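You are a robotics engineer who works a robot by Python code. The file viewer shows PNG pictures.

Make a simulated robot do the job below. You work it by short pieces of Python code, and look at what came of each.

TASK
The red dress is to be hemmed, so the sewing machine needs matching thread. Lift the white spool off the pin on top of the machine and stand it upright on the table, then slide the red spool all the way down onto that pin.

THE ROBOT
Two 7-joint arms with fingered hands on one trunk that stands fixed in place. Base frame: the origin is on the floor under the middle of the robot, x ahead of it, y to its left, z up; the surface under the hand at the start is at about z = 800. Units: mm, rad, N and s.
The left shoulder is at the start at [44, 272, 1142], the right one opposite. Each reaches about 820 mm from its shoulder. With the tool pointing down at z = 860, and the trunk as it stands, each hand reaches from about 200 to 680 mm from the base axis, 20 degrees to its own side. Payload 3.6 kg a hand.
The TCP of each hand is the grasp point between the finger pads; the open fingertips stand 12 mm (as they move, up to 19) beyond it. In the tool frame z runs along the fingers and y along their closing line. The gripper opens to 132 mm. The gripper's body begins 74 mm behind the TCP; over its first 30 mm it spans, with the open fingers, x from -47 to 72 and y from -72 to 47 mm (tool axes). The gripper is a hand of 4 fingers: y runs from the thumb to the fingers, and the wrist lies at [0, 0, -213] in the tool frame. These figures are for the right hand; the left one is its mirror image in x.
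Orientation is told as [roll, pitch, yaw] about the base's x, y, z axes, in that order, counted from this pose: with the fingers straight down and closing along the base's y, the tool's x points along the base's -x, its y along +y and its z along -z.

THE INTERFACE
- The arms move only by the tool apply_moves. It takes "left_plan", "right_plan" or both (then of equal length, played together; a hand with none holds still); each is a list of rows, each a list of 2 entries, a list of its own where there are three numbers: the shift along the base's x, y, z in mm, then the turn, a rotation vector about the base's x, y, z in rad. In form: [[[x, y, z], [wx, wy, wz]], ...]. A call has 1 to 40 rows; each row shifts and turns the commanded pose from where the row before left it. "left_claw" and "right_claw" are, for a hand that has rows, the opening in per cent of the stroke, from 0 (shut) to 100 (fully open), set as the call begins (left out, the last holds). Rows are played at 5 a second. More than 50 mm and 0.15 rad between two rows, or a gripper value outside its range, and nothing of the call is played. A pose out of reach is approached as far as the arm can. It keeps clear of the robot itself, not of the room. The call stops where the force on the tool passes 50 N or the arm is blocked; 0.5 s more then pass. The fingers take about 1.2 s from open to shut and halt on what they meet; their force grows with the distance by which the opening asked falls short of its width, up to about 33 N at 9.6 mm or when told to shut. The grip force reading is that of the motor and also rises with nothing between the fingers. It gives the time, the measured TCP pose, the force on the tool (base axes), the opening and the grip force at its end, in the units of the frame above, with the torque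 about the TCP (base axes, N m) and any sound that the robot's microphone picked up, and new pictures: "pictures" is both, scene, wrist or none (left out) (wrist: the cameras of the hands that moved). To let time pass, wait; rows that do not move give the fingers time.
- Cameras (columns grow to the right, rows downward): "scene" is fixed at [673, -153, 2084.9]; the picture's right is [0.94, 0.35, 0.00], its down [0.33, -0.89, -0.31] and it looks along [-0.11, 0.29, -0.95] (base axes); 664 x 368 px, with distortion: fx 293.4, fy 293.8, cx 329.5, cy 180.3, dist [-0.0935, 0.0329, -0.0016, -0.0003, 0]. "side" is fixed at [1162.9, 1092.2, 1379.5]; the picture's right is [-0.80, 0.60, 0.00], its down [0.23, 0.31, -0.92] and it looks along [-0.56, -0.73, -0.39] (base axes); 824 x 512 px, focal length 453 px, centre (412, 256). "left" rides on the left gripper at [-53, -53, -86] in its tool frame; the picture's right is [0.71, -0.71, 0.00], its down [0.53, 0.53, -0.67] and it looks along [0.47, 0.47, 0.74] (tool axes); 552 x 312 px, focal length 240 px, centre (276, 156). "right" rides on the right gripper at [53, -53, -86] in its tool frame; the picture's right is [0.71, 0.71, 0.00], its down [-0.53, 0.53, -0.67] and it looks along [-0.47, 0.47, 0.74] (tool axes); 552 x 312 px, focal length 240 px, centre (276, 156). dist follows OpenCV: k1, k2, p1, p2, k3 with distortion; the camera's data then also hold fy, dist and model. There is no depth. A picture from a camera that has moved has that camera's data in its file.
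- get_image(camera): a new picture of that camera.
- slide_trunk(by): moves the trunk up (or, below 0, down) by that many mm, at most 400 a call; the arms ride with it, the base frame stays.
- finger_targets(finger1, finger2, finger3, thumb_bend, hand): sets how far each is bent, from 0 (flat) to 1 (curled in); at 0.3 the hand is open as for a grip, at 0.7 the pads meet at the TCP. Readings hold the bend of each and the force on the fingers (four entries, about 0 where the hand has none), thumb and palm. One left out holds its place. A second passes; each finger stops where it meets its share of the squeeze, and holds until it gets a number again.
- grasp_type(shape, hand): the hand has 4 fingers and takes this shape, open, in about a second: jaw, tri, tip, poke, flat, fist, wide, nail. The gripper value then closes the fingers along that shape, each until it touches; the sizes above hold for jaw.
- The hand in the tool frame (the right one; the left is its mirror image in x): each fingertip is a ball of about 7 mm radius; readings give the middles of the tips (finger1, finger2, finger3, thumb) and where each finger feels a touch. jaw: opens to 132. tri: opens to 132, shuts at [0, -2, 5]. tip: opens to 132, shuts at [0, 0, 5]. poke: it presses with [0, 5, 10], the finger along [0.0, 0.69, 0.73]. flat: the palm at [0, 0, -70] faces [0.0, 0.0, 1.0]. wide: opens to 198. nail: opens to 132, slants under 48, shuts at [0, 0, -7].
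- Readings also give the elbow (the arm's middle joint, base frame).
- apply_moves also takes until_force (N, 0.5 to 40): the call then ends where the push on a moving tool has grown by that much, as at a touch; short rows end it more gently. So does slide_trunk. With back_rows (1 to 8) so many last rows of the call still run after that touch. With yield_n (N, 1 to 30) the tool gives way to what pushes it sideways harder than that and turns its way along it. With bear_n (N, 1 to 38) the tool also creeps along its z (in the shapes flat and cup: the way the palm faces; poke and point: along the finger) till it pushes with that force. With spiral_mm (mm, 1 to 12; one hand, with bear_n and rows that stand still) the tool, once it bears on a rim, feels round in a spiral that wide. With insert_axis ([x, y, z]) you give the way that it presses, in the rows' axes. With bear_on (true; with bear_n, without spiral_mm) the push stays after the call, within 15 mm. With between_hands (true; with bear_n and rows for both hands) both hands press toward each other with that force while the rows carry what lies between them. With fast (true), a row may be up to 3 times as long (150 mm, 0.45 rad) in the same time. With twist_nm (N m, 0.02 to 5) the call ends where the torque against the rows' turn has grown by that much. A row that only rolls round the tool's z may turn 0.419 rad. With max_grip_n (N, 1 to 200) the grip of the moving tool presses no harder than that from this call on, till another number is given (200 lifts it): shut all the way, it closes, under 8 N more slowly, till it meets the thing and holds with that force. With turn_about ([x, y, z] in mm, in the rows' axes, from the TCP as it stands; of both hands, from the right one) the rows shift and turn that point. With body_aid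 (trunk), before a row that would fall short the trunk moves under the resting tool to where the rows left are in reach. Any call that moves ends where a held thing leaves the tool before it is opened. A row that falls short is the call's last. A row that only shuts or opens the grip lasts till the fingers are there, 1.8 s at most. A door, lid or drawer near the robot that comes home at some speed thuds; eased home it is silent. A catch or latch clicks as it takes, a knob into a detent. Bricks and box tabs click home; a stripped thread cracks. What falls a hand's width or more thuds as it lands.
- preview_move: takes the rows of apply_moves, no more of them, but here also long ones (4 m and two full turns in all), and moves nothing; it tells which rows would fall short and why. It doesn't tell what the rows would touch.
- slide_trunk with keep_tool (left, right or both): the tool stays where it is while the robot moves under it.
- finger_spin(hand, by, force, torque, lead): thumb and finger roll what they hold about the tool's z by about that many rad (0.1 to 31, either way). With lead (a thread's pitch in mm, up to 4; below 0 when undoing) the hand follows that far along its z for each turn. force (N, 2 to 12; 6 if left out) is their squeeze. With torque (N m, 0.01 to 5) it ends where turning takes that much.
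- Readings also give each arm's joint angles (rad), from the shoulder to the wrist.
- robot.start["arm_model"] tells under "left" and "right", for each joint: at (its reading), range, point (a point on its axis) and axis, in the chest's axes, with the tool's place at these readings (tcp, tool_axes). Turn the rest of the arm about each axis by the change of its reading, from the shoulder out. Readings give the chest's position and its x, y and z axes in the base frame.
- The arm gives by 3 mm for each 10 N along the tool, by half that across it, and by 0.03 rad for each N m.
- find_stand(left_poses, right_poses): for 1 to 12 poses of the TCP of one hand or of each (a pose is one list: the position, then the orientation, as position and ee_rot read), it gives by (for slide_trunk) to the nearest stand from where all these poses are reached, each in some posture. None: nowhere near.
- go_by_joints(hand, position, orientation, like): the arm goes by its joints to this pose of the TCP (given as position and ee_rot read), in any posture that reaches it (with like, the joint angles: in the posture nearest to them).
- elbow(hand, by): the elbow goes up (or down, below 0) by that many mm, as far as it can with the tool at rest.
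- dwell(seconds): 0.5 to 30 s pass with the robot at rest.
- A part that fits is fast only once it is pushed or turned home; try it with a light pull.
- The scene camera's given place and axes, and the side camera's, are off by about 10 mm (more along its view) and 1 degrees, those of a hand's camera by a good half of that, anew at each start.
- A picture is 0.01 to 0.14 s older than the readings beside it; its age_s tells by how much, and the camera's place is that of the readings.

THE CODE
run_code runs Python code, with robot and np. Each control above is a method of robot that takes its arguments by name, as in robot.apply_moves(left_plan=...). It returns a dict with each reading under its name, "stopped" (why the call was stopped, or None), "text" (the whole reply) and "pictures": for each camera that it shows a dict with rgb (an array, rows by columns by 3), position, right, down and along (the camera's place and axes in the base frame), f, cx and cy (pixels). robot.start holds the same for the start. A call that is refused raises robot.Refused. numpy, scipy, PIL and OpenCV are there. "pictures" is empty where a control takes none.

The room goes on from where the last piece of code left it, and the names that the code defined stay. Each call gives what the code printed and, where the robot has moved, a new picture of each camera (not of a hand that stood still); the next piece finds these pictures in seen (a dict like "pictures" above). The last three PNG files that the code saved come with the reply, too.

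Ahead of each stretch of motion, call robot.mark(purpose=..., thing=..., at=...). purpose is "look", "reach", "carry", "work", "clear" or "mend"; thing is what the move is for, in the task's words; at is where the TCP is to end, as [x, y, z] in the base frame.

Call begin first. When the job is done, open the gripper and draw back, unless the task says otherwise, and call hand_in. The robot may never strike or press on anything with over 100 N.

Request:
begin()

```text
The code runs in /workdir/runs/start0.
time_s: 0.0
left_position: [465.8, 252.3, 1300.6]
left_ee_rot: [-0.001, 0.0, 0.001]
left_contact_force: [-0.4, -0.2, 0.4]
left_moment: [-0.06, 0.01, 0.01]
left_finger_gap: 131.7
left_grip_force: 0.1
left_shape: jaw
left_bend: [0.3, 0.3, 0.3, 0.3]
left_finger forces: [0.0, 0.0, 0.0, 0.0, 0.0, 0.0]
left_fingertips: [[-73.2, -0.2, 4.7], [-0.5, 72.6, 5.3], [72.9, 0.0, 5.7], [-0.2, -73.5, 5.6]]
left_joint angles: [2.452, 0.902, -1.862, 0.922, -0.817, 2.011, -1.059]
left_elbow: [234.7, 356.4, 1373.4]
right_position: [470.1, -107.2, 1290.1]
right_ee_rot: [0.0, 0.0, -0.002]
right_contact_force: [-0.1, 0.0, 0.3]
right_moment: [0.0, 0.01, 0.0]
right_finger_gap: 131.9
right_grip_force: 0.1
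right_shape: jaw
right_bend: [0.3, 0.3, 0.3, 0.3]
right_finger forces: [0.1, 0.1, 0.0, 0.0, 0.0, 0.0]
right_fingertips: [[72.3, 0.6, 5.6], [0.6, 71.8, 4.9], [-72.2, 0.8, 5.0], [0.3, -72.9, 5.3]]
right_joint angles: [2.407, 0.56, -1.705, 0.705, 2.335, -2.012, -0.866]
right_elbow: [264.0, -256.3, 1364.3]
trunk travel left (down, up): [-385.0, 291.0]
chest position: [10.8, 0.8, 1107.7]
chest axes: [[0.999, -0.0004, -0.0456], [0.0004, 1.0, 0.0], [0.0456, 0.0, 0.999]]
at 0 s; pictures: scene, right, left, side
```

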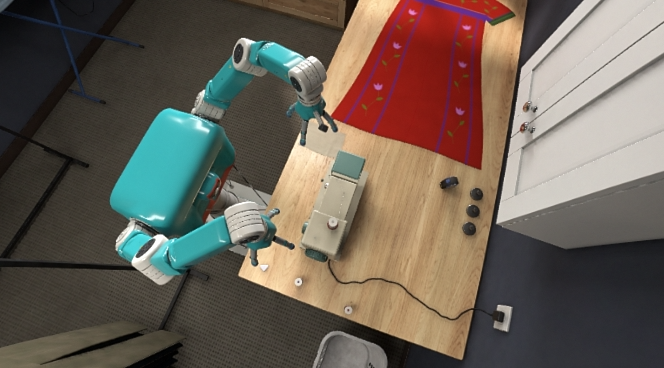

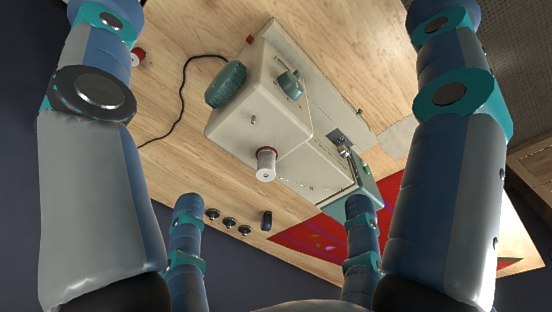

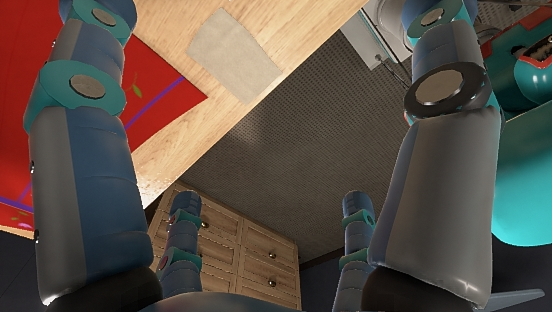

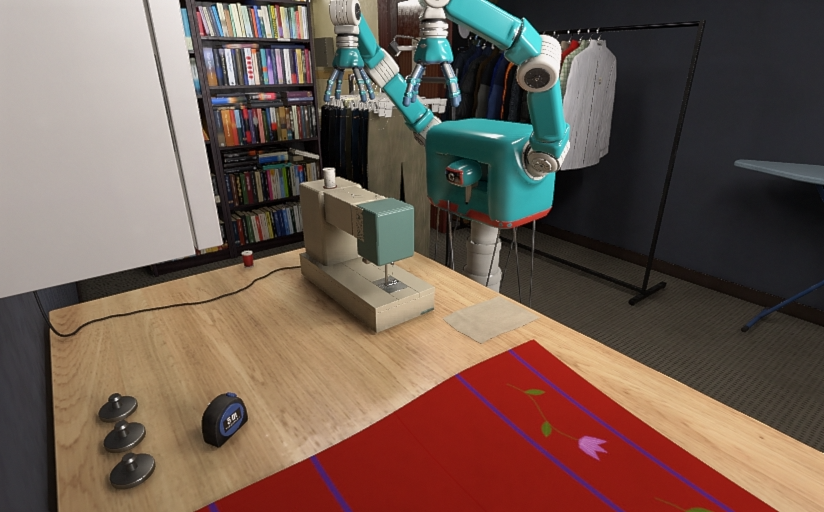

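```python
from PIL import Image
import cv2, os
print(os.getcwd())
print(robot.start.keys())
P=robot.start['pictures']
for k,v in P.items():
    print(k,{a:(b if a!='rgb' else b.shape) for a,b in v.items()})
def crop(p,x0,y0,x1,y1,s,name):
    im=Image.fromarray(p['rgb'][y0:y1,x0:x1]).resize(((x1-x0)*s,(y1-y0)*s),Image.BICUBIC); im.save(name)
crop(P['scene'],230,130,400,330,5,'a.png')
crop(P['side'],220,150,460,340,5,'b.png')
crop(P['right'],110,10,400,250,4,'c.png')
print(robot.start['arm_model'])
```

```text
/workdir/runs/start0
dict_keys(['stopped', 'text', 'time_s', 'left_position', 'left_ee_rot', 'left_contact_force', 'left_moment', 'left_finger_gap', 'left_grip_force', 'left_shape', 'left_bend', 'left_finger forces', 'left_fingertips', 'left_joint angles', 'left_elbow', 'right_position', 'right_ee_rot', 'right_contact_force', 'right_moment', 'right_finger_gap', 'right_grip_force', 'right_shape', 'right_bend', 'right_finger forces', 'right_fingertips', 'right_joint angles', 'right_elbow', 'trunk travel left (down, up)', 'chest position', 'chest axes', 'pictures', 'arm_model'])
scene {'position': array([ 673. , -153. , 2084.9]), 'right': array([0.9374, 0.3482, 0.    ]), 'down': array([ 0.3315, -0.8923, -0.3064]), 'along': array([-0.1067,  0.2872, -0.9519]), 'f': 293.4, 'cx': 329.5, 'cy': 180.3, 'fy': 293.8, 'dist': array([-0.0935,  0.0329, -0.0016, -0.0003,  0.    ]), 'model': 'radial', 'age_s': 0.02, 'rgb': (368, 664, 3)}
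right {'position': array([ 417.8, -160.8, 1375.4]), 'right': array([-0.7056,  0.7086,  0.0008]), 'down': array([0.5276, 0.5246, 0.6682]), 'along': array([ 0.4731,  0.4719, -0.744 ]), 'f': 239.8, 'cx': 276.0, 'cy': 156.0, 'age_s': 0.039, 'rgb': (312, 552, 3)}
left {'position': array([ 519.5,  200.6, 1387.2]), 'right': array([-7.067e-01, -7.075e-01,  4.000e-04]), 'down': array([-0.5259,  0.5257,  0.6686]), 'along': array([-0.4733,  0.4722, -0.7436]), 'f': 239.8, 'cx': 276.0, 'cy': 156.0, 'age_s': 0.017, 'rgb': (312, 552, 3)}
side {'position': array([1162.9, 1092.2, 1379.5]), 'right': array([-0.7968,  0.6043,  0.    ]), 'down': array([ 0.2335,  0.3079, -0.9223]), 'along': array([-0.5574, -0.7349, -0.3864]), 'f': 452.7, 'cx': 412.0, 'cy': 256.0, 'age_s': 0.048, 'rgb': (512, 824, 3)}
{'left': {'at': [2.45201, 0.90181, -1.86279, 0.92171, -0.81734, 2.01132, -1.05889], 'range': [[-1.15192, 2.96706], [-0.40143, 2.56563], [-2.56563, 2.56563], [0.03491, 2.51327], [-2.86234, 2.86234], [-2.00713, 2.00713], [-3.00197, 3.00197]], 'point': [[18.9, 214.6, 1.5], [31.7, 272.1, 35.5], [80.7, 305.1, 108.1], [211.6, 358.2, 277.2], [284.6, 340.1, 337.9], [435.0, 253.3, 428.4], [437.6, 253.3, 373.5]], 'axis': [[0.0003, -0.9553, -0.2955], [-0.7721, -0.188, 0.6071], [-0.5237, -0.3529, -0.7753], [0.6357, 0.4439, -0.6315], [-0.7683, 0.4429, -0.4622], [0.4893, 0.8719, 0.0221], [-0.0457, 0.0003, 0.999]], 'slides': [False, False, False, False, False, False, False], 'tcp': [444.8, 253.3, 215.8], 'tool_axes': [[-0.999, -0.0001, -0.0457], [-0.0001, 1.0, -0.0003], [0.0457, -0.0003, -0.999]]}, 'right': {'at': [2.40681, 0.56095, -1.70588, 0.70564, 2.33612, -2.01149, -0.86551], 'range': [[-1.15192, 2.96706], [-0.40143, 2.56563], [-2.56563, 2.56563], [0.03491, 2.51327], [-2.86234, 2.86234], [-2.00713, 2.00713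], [-3.00197, 3.00197]], 'point': [[18.9, -214.6, 1.5], [32.4, -272.3, 34.9], [92.9, -275.5, 106.2], [242.1, -255.6, 267.1], [310.0, -223.2, 327.9], [440.9, -108.5, 417.6], [443.4, -108.5, 362.7]], 'axis': [[-0.0003, -0.9553, 0.2955], [0.7426, -0.1981, -0.6398], [0.647, -0.0347, 0.7617], [-0.7125, 0.3282, 0.6202], [0.6686, 0.5858, 0.4581], [0.6472, -0.7618, 0.0296], [0.0461, 0.0003, -0.9989]], 'slides': [False, False, False, False, False, False, False], 'tcp': [450.7, -108.4, 204.9], 'tool_axes': [[-0.9989, 0.0006, -0.0461], [0.0005, 1.0, 0.0004], [0.0461, 0.0003, -0.9989]]}}
at 0 s; pictures: a.png, b.png, c.png
```

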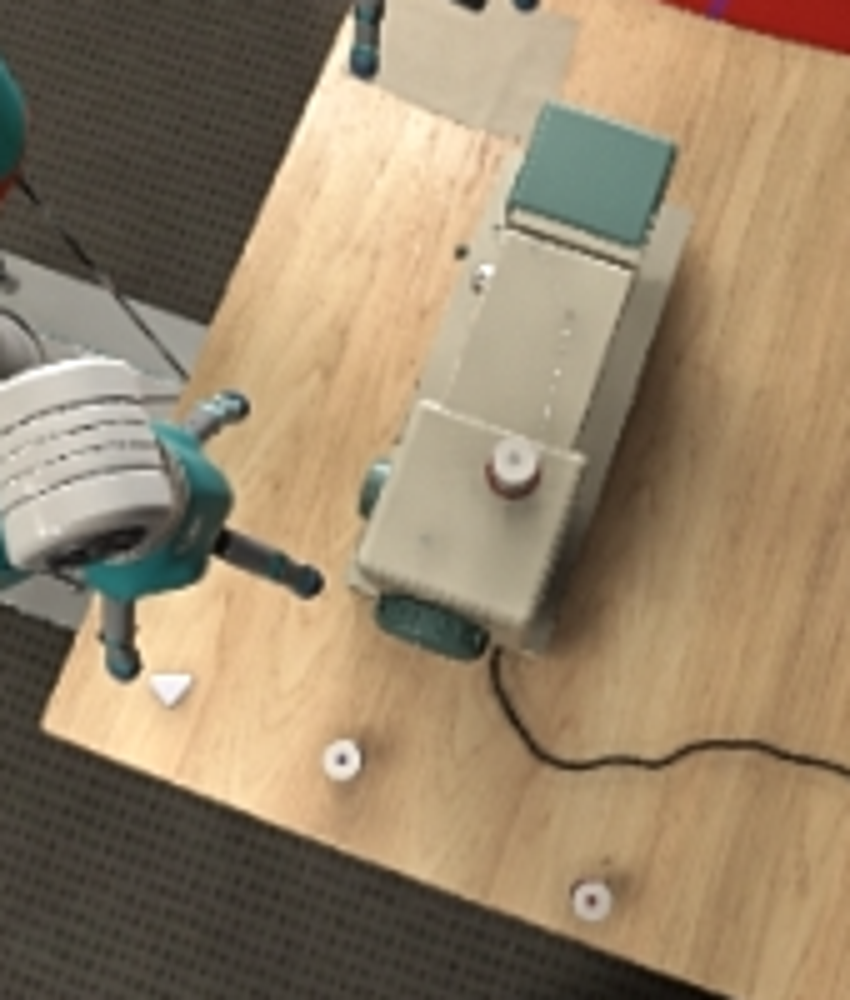

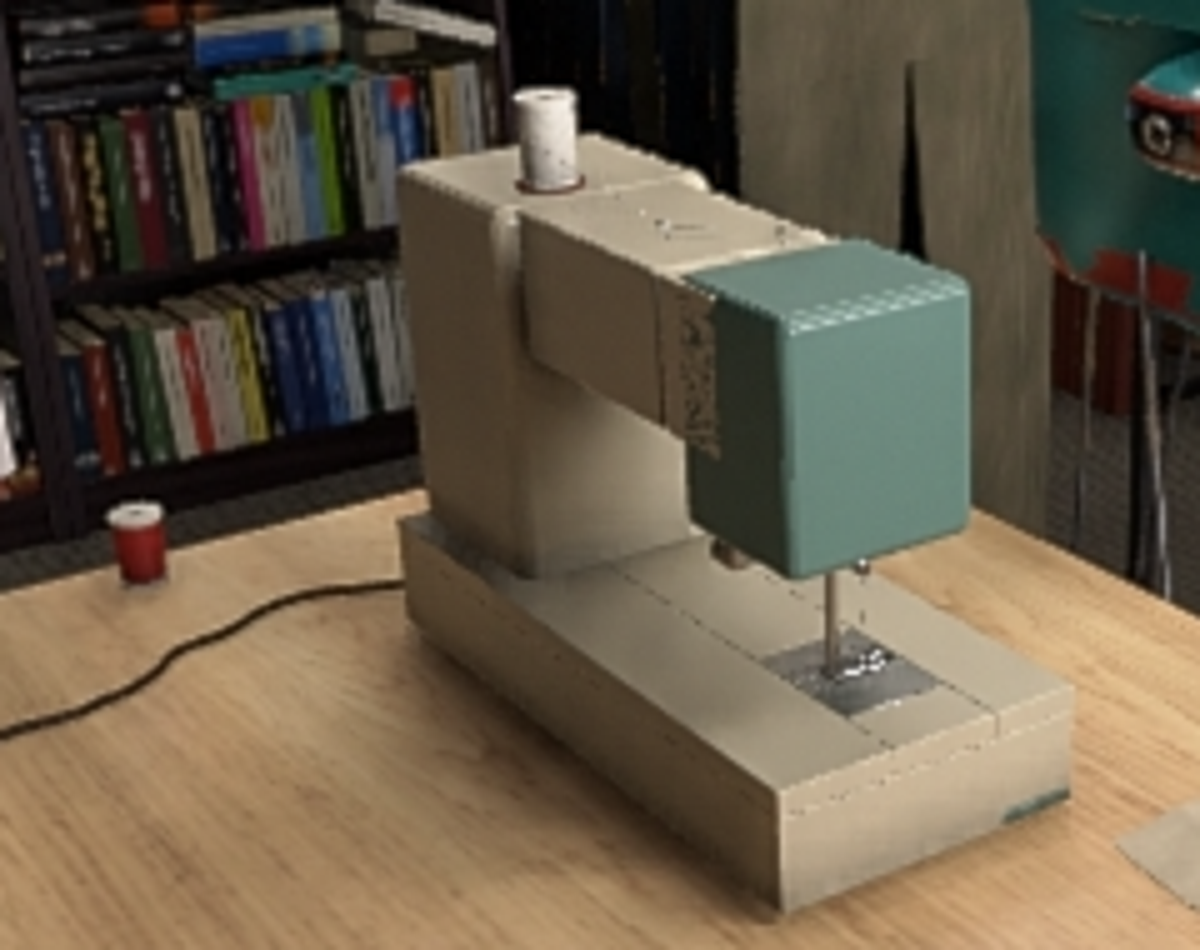

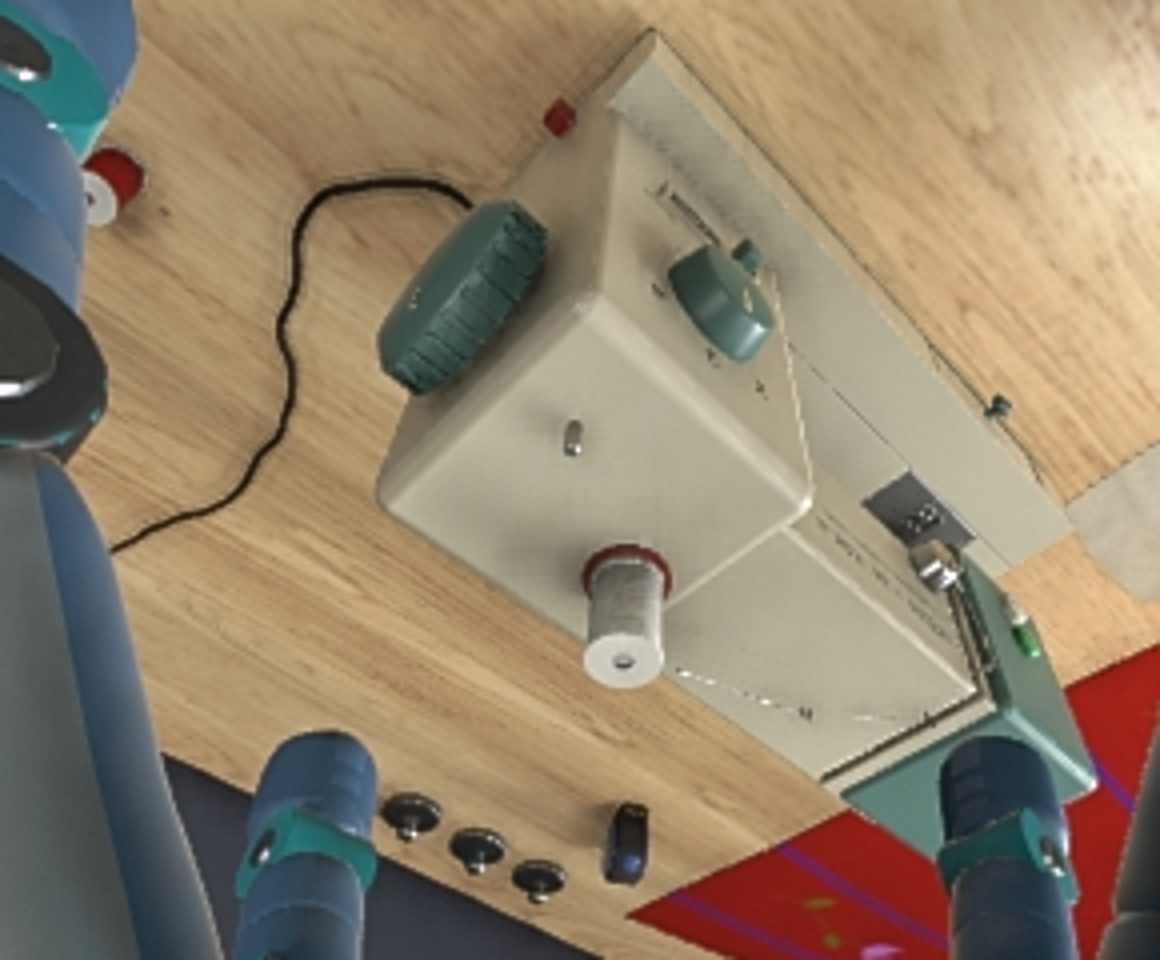

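```python
def ray(p,u,v):
    fx=p['f']; fy=p.get('fy',fx)
    if 'dist' in p:
        K=np.array([[fx,0,p['cx']],[0,fy,p['cy']],[0,0,1]])
        x,y=cv2.undistortPoints(np.array([[[u,v]]],float),K,np.array(p['dist']))[0,0]
    else: x=(u-p['cx'])/fx; y=(v-p['cy'])/fy
    d=np.array(p['along'])+x*np.array(p['right'])+y*np.array(p['down'])
    return np.array(p['position'],float),d/np.linalg.norm(d)
def atz(p,u,v,z):
    o,d=ray(p,u,v); return o+d*(z-o[2])/d[2]
def tri(*rs):
    A=np.zeros((3,3));b=np.zeros(3)
    for o,d in rs:
        M=np.eye(3)-np.outer(d,d);A+=M;b+=M@o
    X=np.linalg.solve(A,b)
    return X,[round(float(np.linalg.norm(np.cross(X-o,d))),1) for o,d in rs]
def proj(p,X):
    q=np.array(X,float)-p['position']
    x=q@p['right']/(q@p['along']); y=q@p['down']/(q@p['along'])
    if 'dist' in p:
        k1,k2,p1,p2,k3=p['dist']; r2=x*x+y*y; s=1+k1*r2+k2*r2*r2
        x,y=x*s+2*p1*x*y+p2*(r2+2*x*x), y*s+p1*(r2+2*y*y)+2*p2*x*y
    return np.array([p['cx']+p['f']*x,p['cy']+p.get('fy',p['f'])*y])
np.set_printoptions(precision=1,suppress=True)
S,D,R=P['scene'],P['side'],P['right']
# pixel coordinates: edge-based (crop/scale)
ws=(230+515/5,130+457/5); wd=(220+546/5,150+94/5); wr=(110+624/4,10+660/4)
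print('white top',tri(ray(S,*ws),ray(D,*wd),ray(R,*wr)))
print('white top S,R',tri(ray(S,*ws),ray(R,*wr)),tri(ray(D,*wd),ray(R,*wr)),tri(ray(S,*ws),ray(D,*wd)))
rs=(230+592/5,130+901/5); rd=(220+136/5,150+514/5); rr=(110+91/4,10+199/4)
print('red top',tri(ray(S,*rs),ray(D,*rd),ray(R,*rr)),tri(ray(S,*rs),ray(D,*rd)),tri(ray(R,*rr),ray(D,*rd)))
print('other',atz(S,230+342/5,130+760/5,845))
print('chalk',atz(S,230+170/5,130+688/5,805))
for uv in [(239,275),(463,359),(300,140)]: print(atz(S,*uv,800))
print('white base',tri(ray(D,220+550/5,150+185/5),ray(R,110+627/4,10+580/4)))
crop(S,285,268,315,298,20,'a.png')
crop(S,335,295,365,325,20,'b.png')
crop(R,240,130,295,195,14,'c.png')
```

```text
white top (array([ 619.1,   10.7, 1127.5]), [7.7, 3.2, 6.0])
white top S,R (array([ 622.3,   13.4, 1118.7]), [5.8, 5.8]) (array([ 614.5,   11.1, 1129. ]), [2.5, 2.5]) (array([ 621.5,    8.8, 1129.5]), [4.9, 4.9])
red top (array([ 785.8, -253.2,  841.7]), [8.3, 3.7, 9.2]) (array([ 788., -257.,  845.]), [4.1, 4.1]) (array([ 781.9, -248.4,  843.7]), [5.1, 5.1])
other [ 566.5 -227.1  845. ]
chalk [ 404.8 -227.2  805. ]
[ 316.2 -294.2  800. ]
[1293.1 -284.7  800. ]
[324.6 376.2 800. ]
white base (array([ 616.8,   12.9, 1080.8]), [2.5, 2.5])
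at 0 s; pictures: a.png, b.png, c.png
```

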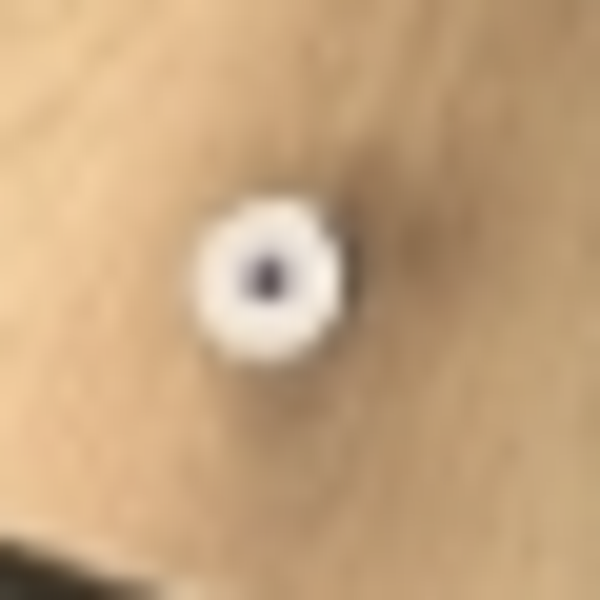

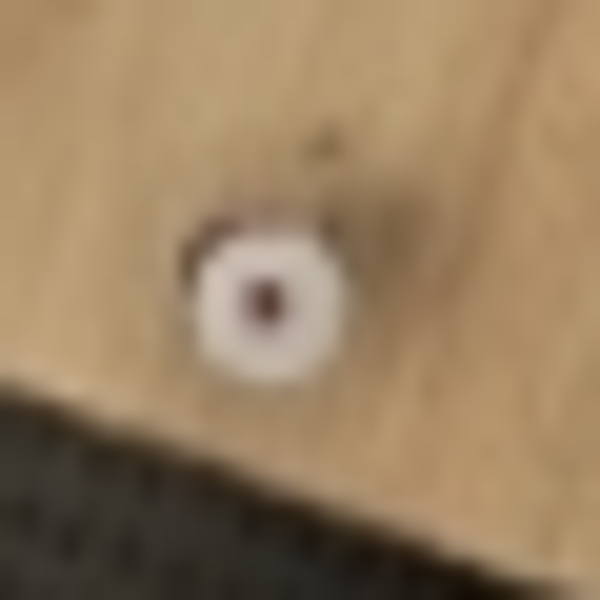

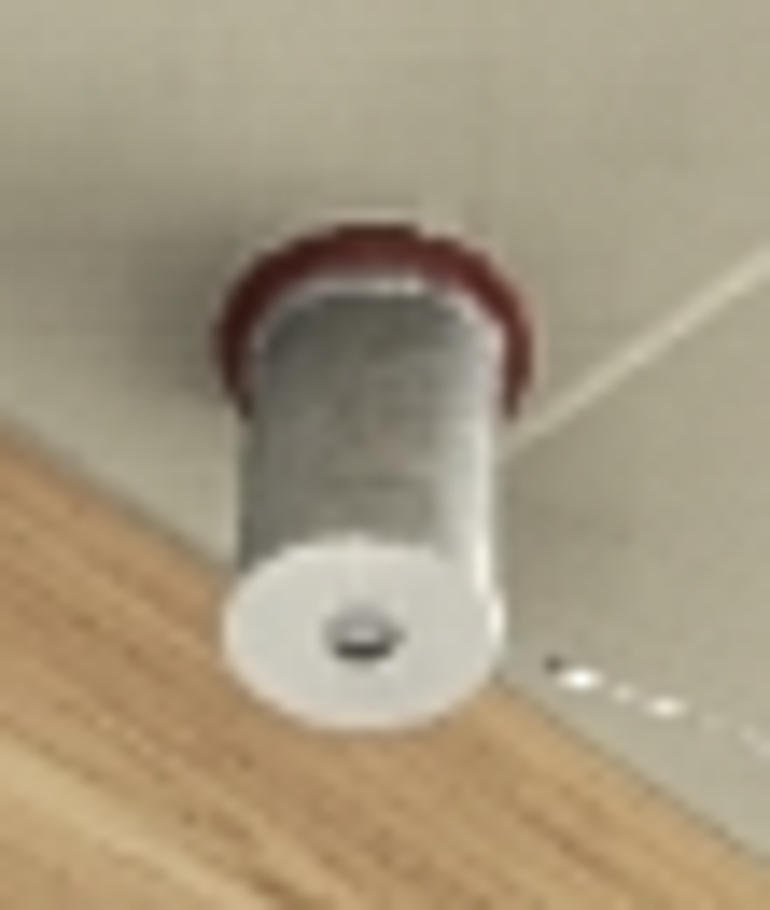

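```python
def fs(poses):
    try:
        r=robot.find_stand(right_poses=poses); return r['text'] if isinstance(r,dict) else r
    except robot.Refused as e: return 'REF '+str(e)
for yaw in [0,0.785,-0.785,1.57,-1.57]:
    print(yaw,'red',fs([[785,-252,828,0,0,yaw]]))
    print(yaw,'white',fs([[617,11,1110,0,0,yaw],[617,11,1190,0,0,yaw]]))
    print(yaw,'all',fs([[785,-252,828,0,0,yaw],[617,11,1110,0,0,yaw],[617,11,1190,0,0,yaw]]))
for pitch in [-0.2,-0.4,-0.6]:
    print(pitch,fs([[785,-252,828,0,pitch,0]]))
r=robot.preview_move(right_plan=[[[147,118,-100],[0,0,0]],[[0,0,-80],[0,0,0]],[[0,0,80],[0,0,0]],[[50,-220,0],[0,0,0]],[[0,0,-360],[0,0,0]],[[118,-43,0],[0,0,0]]])
print(r['text'])
```

```text
0 red by: None
0 white by: None
0 all by: None
0.785 red by: None
0.785 white by: None
0.785 all by: None
-0.785 red by: None
-0.785 white by: None
-0.785 all by: None
1.57 red by: None
1.57 white by: None
1.57 all by: None
-1.57 red by: None
-1.57 white by: None
-1.57 all by: None
-0.2 by: None
-0.4 by: None
-0.6 by: None
right hand would fall short: row 1, 2, 3, 4, 5, 6 (row 1: joint 6 at its end (1 is at the shoulder); short by 167.0 mm and 0.0 rad; no clear posture reaches the last pose from here; with body_aid the robot looks for a place from which the rows are in reach)
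right fingertips at the last pose, as now bent (base frame): [[713.0, -253.0, 826.0], [785.0, -181.0, 826.0], [857.0, -253.0, 826.0], [785.0, -326.0, 826.0]]
at 0 s; pictures: scene, side
```

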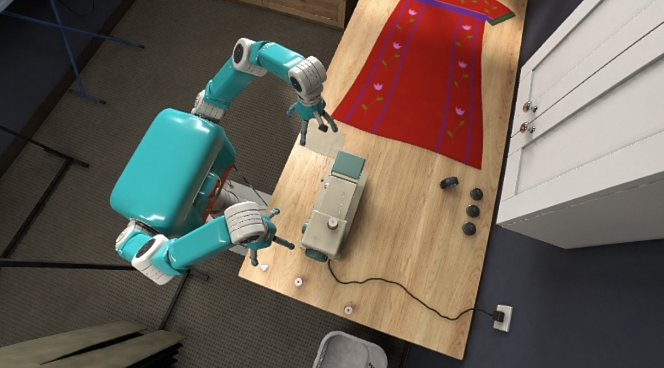

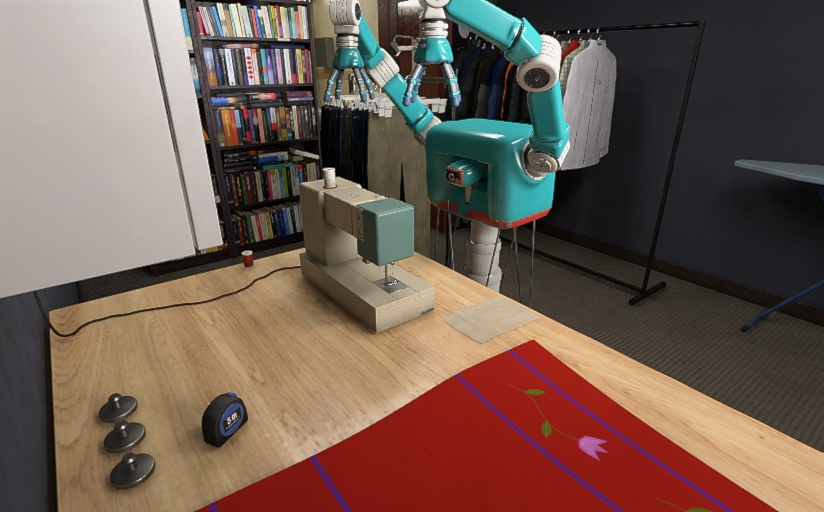

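```python
from scipy.spatial.transform import Rotation as Rot
R0=np.diag([-1.,1,-1])
def Rt(tilt,az,roll):
    # lean 'tilt' toward azimuth az, rolled about tool z
    return (Rot.from_euler('z',az)*Rot.from_euler('y',-tilt)*Rot.from_euler('z',roll))
def pose(p,rot): return [float(a) for a in p]+[float(a) for a in rot.as_euler('xyz')]
for t in [35,38,41,44,47,50,55,60,70,80]:
    print(t,'red',[fs([pose([785,-252,828],Rt(np.radians(t),0.03,ro))]) for ro in (0,0.785)])
for t in [5,10,15,20,25,30,40,50,60]:
    print(t,'white',[fs([pose([617,11,z],Rt(np.radians(t),0.46,ro)) for z in (1110,1175)]) for ro in (0,0.785)])
print(proj(R,[566,-227,820]))
crop(D,310,0,480,130,6,'a.png')
crop(S,215,85,350,270,6,'b.png')
```

```text
35 red ['by: None', 'by: None']
38 red ['by: -300.0', 'by: -300.0']
41 red ['by: -300.0', 'by: -300.0']
44 red ['by: -300.0', 'by: -300.0']
47 red ['by: -300.0', 'by: -300.0']
50 red ['by: -300.0', 'by: -300.0']
55 red ['by: -300.0', 'by: -300.0']
60 red ['by: -300.0', 'by: -300.0']
70 red ['by: -300.0', 'by: -300.0']
80 red ['by: -300.0', 'by: -300.0']
5 white ['by: None', 'by: None']
10 white ['by: None', 'by: None']
15 white ['by: None', 'by: None']
20 white ['by: None', 'by: None']
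25 white ['by: 200.0', 'by: 200.0']
30 white ['by: 200.0', 'by: 200.0']
40 white ['by: 100.0', 'by: 100.0']
50 white ['by: 100.0', 'by: 100.0']
60 white ['by: 0.0', 'by: 0.0']
[195.4 -17.8]
at 0 s; pictures: scene, side, a.png, b.png
```

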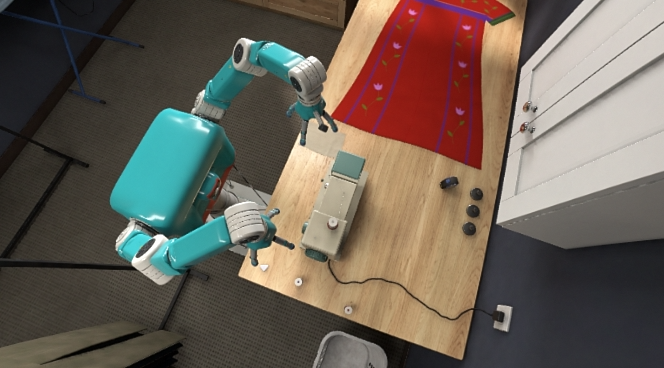

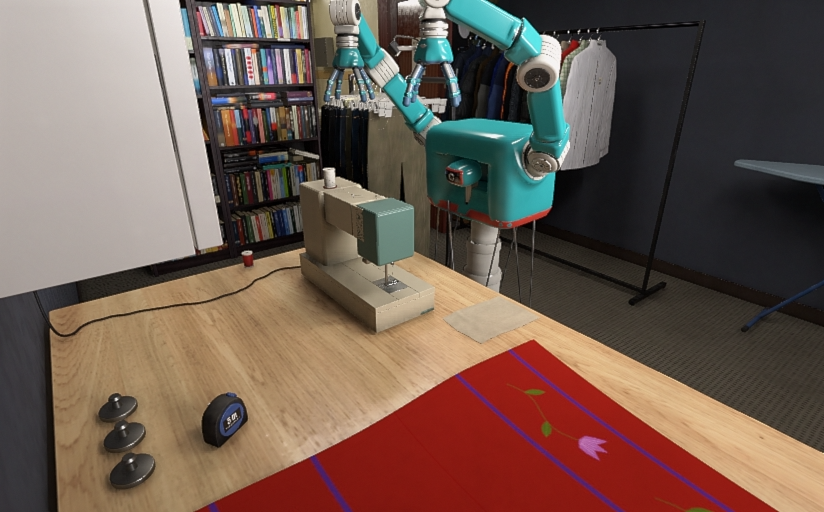

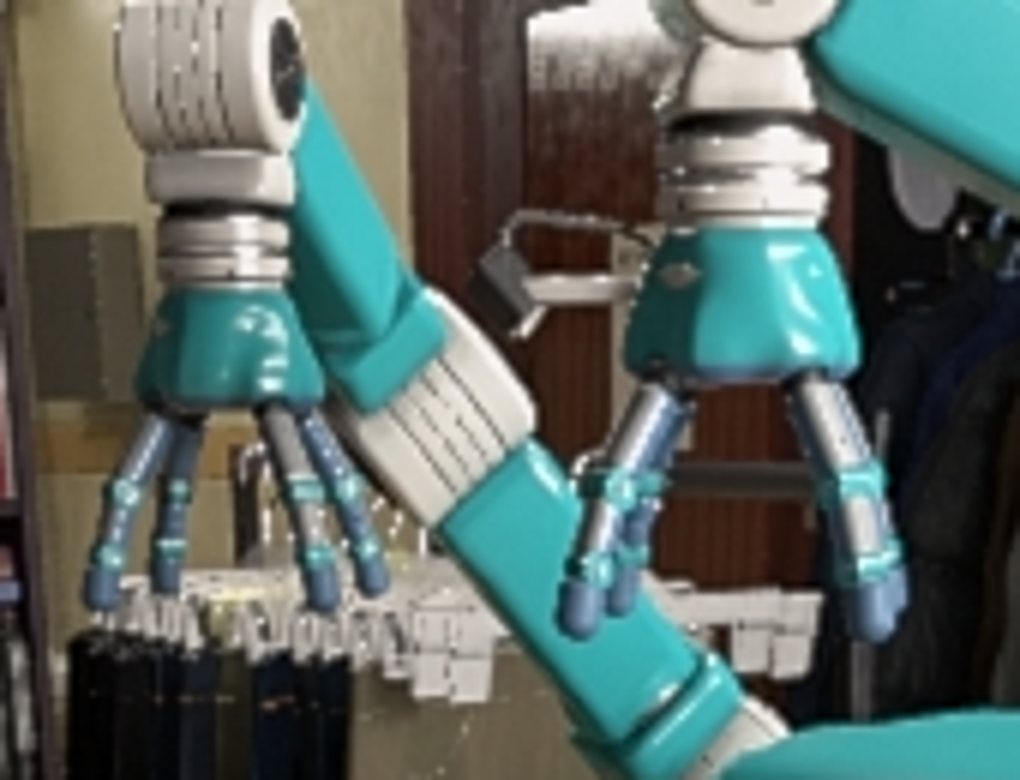

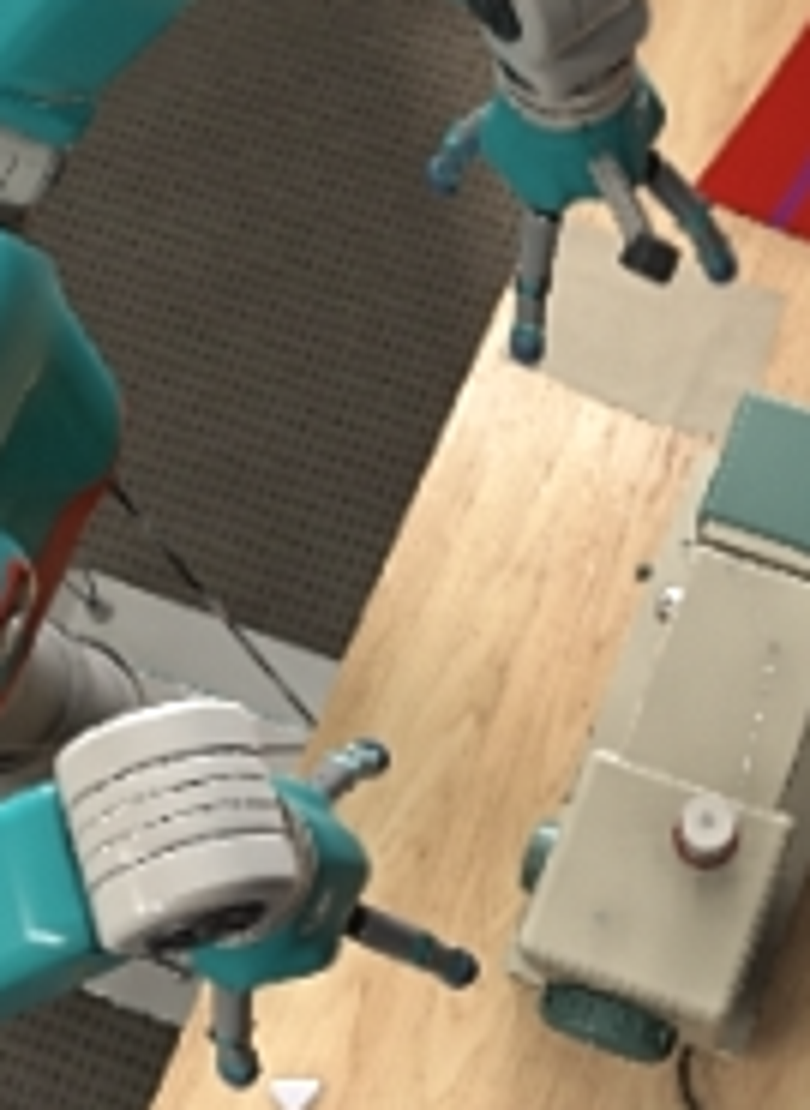

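```python
AM=robot.start['arm_model']['right']
from scipy.optimize import least_squares
CH=(np.array(robot.start['chest position']),np.array(robot.start['chest axes']).T)
def fk(q,ch=None,am=AM):
    ch=ch or CH
    Rm=np.eye(3);t=np.zeros(3);pts=[]
    for i in range(7):
        p=np.array(am['point'][i]);a=np.array(am['axis'][i]);a=a/np.linalg.norm(a)
        pts.append(ch[0]+ch[1]@(Rm@p+t))
        Ri=Rot.from_rotvec(a*(q[i]-am['at'][i])).as_matrix()
        t=Rm@(p-Ri@p)+t; Rm=Rm@Ri
    tcp=ch[0]+ch[1]@(Rm@np.array(am['tcp'])+t)
    return tcp,ch[1]@Rm@np.array(am['tool_axes']).T,np.array(pts)
print(fk(AM['at']))
import time
t0=time.time()
for z in [600,700,800,900,1000,1100,1200,1300,1400,1500]:
    out=[]
    for x in range(700,1001,25):
        out.append(fs([pose([x,-272,z],Rt(np.pi/2*0.99,0,0))])[4:].replace('.0',''))
    print(z,out)
print(time.time()-t0)
```

```text
(array([ 470.3, -107.8, 1291.8]), array([[-1.,  0.,  0.],
       [ 0.,  1.,  0.],
       [-0.,  0., -1.]]), array([[  29.7, -213.8, 1108.3],
       [  44.7, -271.5, 1141.1],
       [ 108.3, -274.7, 1209.6],
       [ 264.7, -254.9, 1363.5],
       [ 335.4, -222.5, 1421.1],
       [ 470.3, -107.9, 1504.8],
       [ 470.3, -107.9, 1449.8]]))
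600 ['-300', '-300', '-300', '-300', '-300', '-300', '-300', 'None', 'None', 'None', 'None', 'None', 'None']
700 ['-200', '-300', '-300', '-300', '-300', '-300', '-300', '-300', 'None', 'None', 'None', 'None', 'None']
800 ['-200', '-200', '-200', '-300', '-300', '-300', '-300', '-300', 'None', 'None', 'None', 'None', 'None']
900 ['-100', '-100', '-200', '-200', '-300', '-300', '-300', '-300', 'None', 'None', 'None', 'None', 'None']
1000 ['0', '-100', '-100', '-200', '-200', '-300', '-300', 'None', 'None', 'None', 'None', 'None', 'None']
1100 ['0', '0', '-100', '-100', '-100', '-100', 'None', 'None', 'None', 'None', 'None', 'None', 'None']
1200 ['0', '0', '0', '0', '0', '0', 'None', 'None', 'None', 'None', 'None', 'None', 'None']
1300 ['0', '100', '100', '100', '100', 'None', 'None', 'None', 'None', 'None', 'None', 'None', 'None']
1400 ['100', '200', '200', '200', '200', 'None', 'None', 'None', 'None', 'None', 'None', 'None', 'None']
1500 ['200', '200', '200', '200', 'None', 'None', 'None', 'None', 'None', 'None', 'None', 'None', 'None']
17.68001365661621
at 0 s; pictures: scene, side
```

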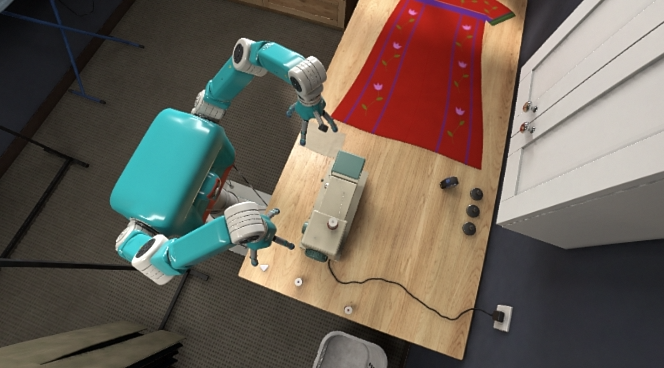

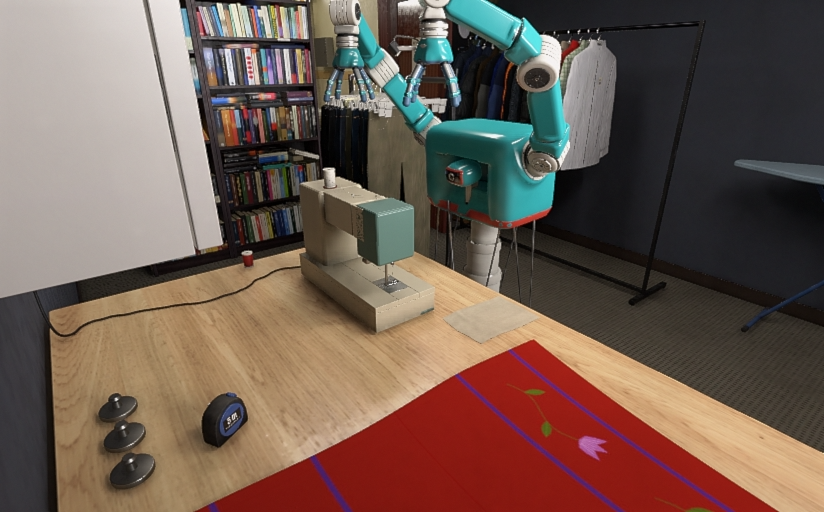

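```python
np.set_printoptions(precision=2,suppress=True,linewidth=160)
lo=np.array(AM['range'])[:,0];hi=np.array(AM['range'])[:,1]
def ik(p,rot,q0,ch=None):
    Rw=rot.as_matrix()@R0
    def f(q):
        t,M,_=fk(q,ch); return np.r_[t-p,200*Rot.from_matrix(M@Rw.T).as_rotvec(),2*(q-q0)]
    s=least_squares(f,np.clip(q0,lo+1e-3,hi-1e-3),bounds=(lo,hi)); return s.x,np.linalg.norm(s.fun[:6])
def rotpath(t0,a0,r0,t1,a1,r1,n): return [Rt(t0+(t1-t0)*s,a0+(a1-a0)*s,r0+(r1-r0)*s) for s in np.linspace(0,1,n+1)[1:]]
T=np.radians(44)
p0=np.array(robot.start['right_position'])
for ro in [0,np.pi/2,-np.pi,np.pi,-np.pi/2]:
    q=np.array(AM['at']); p1=np.array([615,10,1120.])
    for i,r_ in enumerate(rotpath(0,0.4,-0.4,T,0.4,ro,15)):
        q,e=ik(p0+(p1-p0)*(i+1)/15,r_,q)
    print(round(ro,2),'pin',q,round(e,1),fk(q)[2][3])
    ch=(CH[0]+[10,0,-170],CH[1]); p2=np.array([782,-252,840.])
    for i,r_ in enumerate(rotpath(T,0.4,ro,T,0.03,ro,15)):
        s=(i+1)/15
        q,e=ik(p1+(p2-p1)*s,r_,q,(CH[0]+(ch[0]-CH[0])*s,CH[1]))
    print('     red',q,round(e,1),fk(q,ch)[2][3])
for uv in [(329,260),(330,270),(335,279),(342,283),(355,283),(368,279),(385,279),(400,284)]: print('cord',atz(S,*uv,803))
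for n,(u,v) in dict(a=(600,295),b=(380,500),c=(810,505),spindle=(574,432)).items(): print(n,atz(R,110+u/4,10+v/4,1079))
print('base corner',atz(R,110+652/4,10+30/4,860), 'wheel',atz(R,110+385/4,10+360/4,1020),atz(R,110+510/4,10+205/4,1000))
```

```text
0 pin [ 2.2   0.58 -1.82  1.35  1.69 -0.8  -0.66] 0.0 [ 308.79 -278.96 1310.49]
     red [ 1.79  0.67 -1.88  0.8   1.75 -0.7  -1.01] 0.0 [ 359.25 -340.55 1027.46]
1.57 pin [ 2.09  0.6  -1.65  1.35  1.56 -0.91 -2.23] 0.0 [ 322.13 -290.59 1287.61]
     red [ 1.73  0.68 -1.71  0.8   1.61 -0.76 -2.57] 0.0 [ 360.21 -347.39 1015.09]
-3.14 pin [ 2.51  0.38 -2.4   1.34  2.47 -0.43  2.13] 0.0 [ 254.65 -206.51 1364.34]
     red [ 1.97  0.54 -2.47  0.8   2.46 -0.49  1.91] 0.0 [ 356.12 -299.91 1061.09]
3.14 pin [ 2.62  0.32 -2.57  1.57  1.45 -0.08 -3.  ] 39.1 [ 229.73 -185.73 1379.13]
     red [ 2.06  0.61 -2.57  1.18  1.17 -0.19 -3.  ] 46.0 [ 342.78 -313.53 1091.43]
-1.57 pin [ 2.35  0.52 -2.08  1.35  1.95 -0.62  0.84] 0.0 [ 285.32 -252.05 1340.9 ]
     red [ 1.87  0.63 -2.12  0.8   2.01 -0.6   0.51] 0.0 [ 357.85 -326.28 1044.18]
cord [ 651.18 -100.31  803.  ]
cord [ 669.55 -137.55  803.  ]
cord [ 701.93 -164.65  803.  ]
cord [ 734.89 -169.7   803.  ]
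cord [ 785.87 -151.01  803.  ]
cord [ 831.85 -117.1   803.  ]
cord [899.23 -92.82 803.  ]
cord [964.98 -90.88 803.  ]
a [ 531.05  -77.23 1079.  ]
b [ 652.56  -80.99 1079.  ]
c [ 537.36   38.26 1079.  ]
spindle [ 576.71  -48.41 1079.  ]
base corner [498.63 -87.8  860.  ] wheel [ 636.95 -104.24 1020.  ] [ 558.52 -104.63 1000.  ]
at 0 s; pictures: none, as the robot has not moved
```

```python
from scipy.spatial.transform import Slerp
last=robot.start
def cur(): return np.array(last['right_position'],float),Rot.from_euler('xyz',last['right_ee_rot'])
def zax(rot): return rot.apply([0,0,-1.])
def tcp_for(C,rot): return np.array(C,float)-5*zax(rot)
def rows_for(p0,r0,pts,r1,vmax=40,wmax=0.125,nmin=3,rs=(0,1)):
    # smooth path through the control polygon (Bezier), eased ends
    cp=np.array([p0]+list(pts),float)
    def bez(s):
        c=cp.copy()
        while len(c)>1: c=c[:-1]*(1-s)+c[1:]*s
        return c[0]
    ss=np.linspace(0,1,400);B=np.array([bez(s) for s in ss]);L=np.r_[0,np.cumsum(np.linalg.norm(np.diff(B,axis=0),axis=1))]
    w=(r1*r0.inv()).as_rotvec()
    for n in range(nmin,41):
        k=np.arange(n)+0.5; v=np.minimum(1,np.minimum(k,n-k)/2.5); u=np.r_[0,np.cumsum(v)]/v.sum()
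        Ps=np.array([[np.interp(x*L[-1],L,B[:,j]) for j in range(3)] for x in u]) if L[-1]>1e-6 else np.array([p0]*(n+1))
        ur=np.clip((u-rs[0])/(rs[1]-rs[0]),0,1)
        dP=np.diff(Ps,axis=0);dW=np.diff(ur)[:,None]*w
        if np.linalg.norm(dP,axis=1).max()<=vmax and np.linalg.norm(dW,axis=1).max()<=wmax: break
    return [[[float(a) for a in d],[float(a) for a in e]] for d,e in zip(dP,dW)]
def show(r):
    global last
    last=r
    for k in ['stopped','time_s','right_position','right_ee_rot','right_contact_force','right_moment','right_finger_gap','right_grip_force','right_bend','right_finger forces','right_fingertips','right_joint angles','right_elbow','chest position']:
        print(k,r.get(k))
    ex=[k for k in r if k not in robot.start]
    for k in ex: print(k,r[k])
AZ=0.35
Rpin=Rt(T,AZ,np.pi/2)
fw=np.array([np.cos(AZ),np.sin(AZ),0]); lat=np.array([-np.sin(AZ),np.cos(AZ),0])
C1=np.array([616,11,1117.])-fw*38+[0,0,48]
p,r=cur()
g=tcp_for(C1,Rpin)
rows=rows_for(p,r,[g+[-40,-25,45],g],Rpin,wmax=0.14)
print(len(rows),g)
pv=robot.preview_move(right_plan=rows)['text'];print(pv)
```

```text
17 [ 577.04   -3.22 1168.6 ]
every row is in reach
right fingertips at the last pose, as now bent (base frame): [[605.0, -71.0, 1166.0], [532.0, -21.0, 1116.0], [555.0, 64.0, 1166.0], [630.0, 15.0, 1217.0]]
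at 0 s; pictures: scene, side
```

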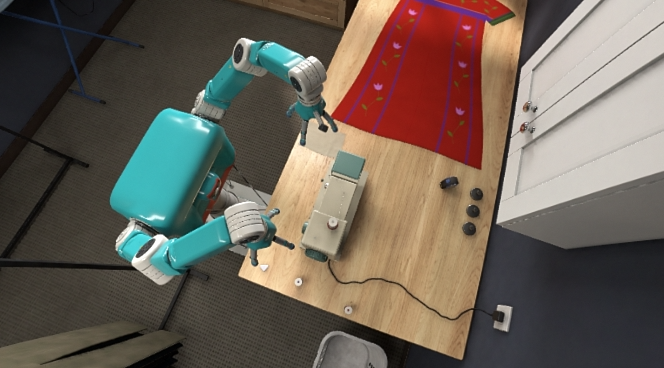

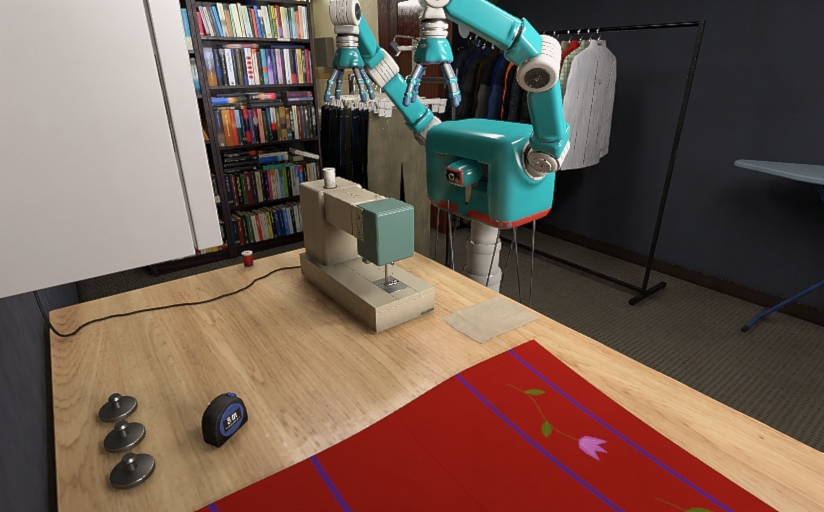

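```python
views=[(robot.start,R)]
robot.mark(purpose="reach",thing="white spool",at=[613,10,1120])
r=robot.apply_moves(right_plan=rows,right_claw=42,pictures="both")
show(r); print(r['text'])
W1=r['pictures']['right']; views.append((r,W1))
print({a:b for a,b in W1.items() if a!='rgb'})
crop(W1,0,0,552,312,2,'a.png')
```

```text
stopped None
time_s 4.5
right_position [577.5, -4.8, 1169.1]
right_ee_rot [-0.764, 0.001, 1.921]
right_contact_force [0.2, 0.4, -0.1]
right_moment [-0.03, -0.02, -0.01]
right_finger_gap 54.9
right_grip_force 0.1
right_bend [0.54, 0.54, 0.54, 0.53]
right_finger forces [0.1, 0.0, 0.0, 0.0, 0.0, 0.0]
right_fingertips [[33.8, 0.3, 4.7], [-0.6, 34.0, 5.3], [-33.7, -0.3, 5.1], [0.0, -35.3, 5.1]]
right_joint angles [2.21, 0.688, -1.634, 1.464, 1.616, -1.014, -2.152]
right_elbow [298.6, -305.8, 1325.0]
chest position [10.8, 0.9, 1108.0]
right joints allow a turn about the tool's z of [5.76, -0.698]
time_s: 4.5
left_position: [465.3, 253.7, 1300.3]
left_ee_rot: [-0.001, 0.002, 0.001]
left_contact_force: [-0.3, 0.7, 0.0]
left_moment: [0.0, -0.01, 0.02]
left_finger_gap: 131.7
left_grip_force: 0.1
left_shape: jaw
left_bend: [0.3, 0.3, 0.3, 0.3]
left_finger forces: [0.1, 0.1, 0.0, 0.1, 0.0, 0.1]
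left_fingertips: [[-73.2, -0.2, 4.7], [-0.5, 72.6, 5.3], [72.9, 0.0, 5.7], [-0.2, -73.5, 5.6]]
left_joint angles: [2.45, 0.902, -1.862, 0.925, -0.817, 2.009, -1.058]
left_elbow: [235.6, 357.2, 1375.9]
right_position: [577.5, -4.8, 1169.1]
right_ee_rot: [-0.764, 0.001, 1.921]
right_contact_force: [0.2, 0.4, -0.1]
right_moment: [-0.03, -0.02, -0.01]
right_finger_gap: 54.9
right_grip_force: 0.1
right_shape: jaw
right_bend: [0.54, 0.54, 0.54, 0.53]
right_finger forces: [0.1, 0.0, 0.0, 0.0, 0.0, 0.0]
right_fingertips: [[33.8, 0.3, 4.7], [-0.6, 34.0, 5.3], [-33.7, -0.3, 5.1], [0.0, -35.3, 5.1]]
right_joint angles: [2.21, 0.688, -1.634, 1.464, 1.616, -1.014, -2.152]
right_elbow: [298.6, -305.8, 1325.0]
right joints allow a turn about the tool's z of: [5.76, -0.698]
trunk travel left (down, up): [-385.0, 291.0]
chest position: [10.8, 0.9, 1108.0]
chest axes: [[0.999, -0.0003, -0.0454], [0.0003, 1.0, -0.0001], [0.0454, 0.0001, 0.999]]
{'position': array([ 576.2,  -61.4, 1269.1]), 'right': array([-0.24, -0.84, -0.49]), 'down': array([-0.97,  0.2 ,  0.12]), 'along': array([ 0.  ,  0.51, -0.86]), 'f': 239.8, 'cx': 276.0, 'cy': 156.0, 'age_s': 0.038}
at 5 s; pictures: scene, right, side, a.png
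```

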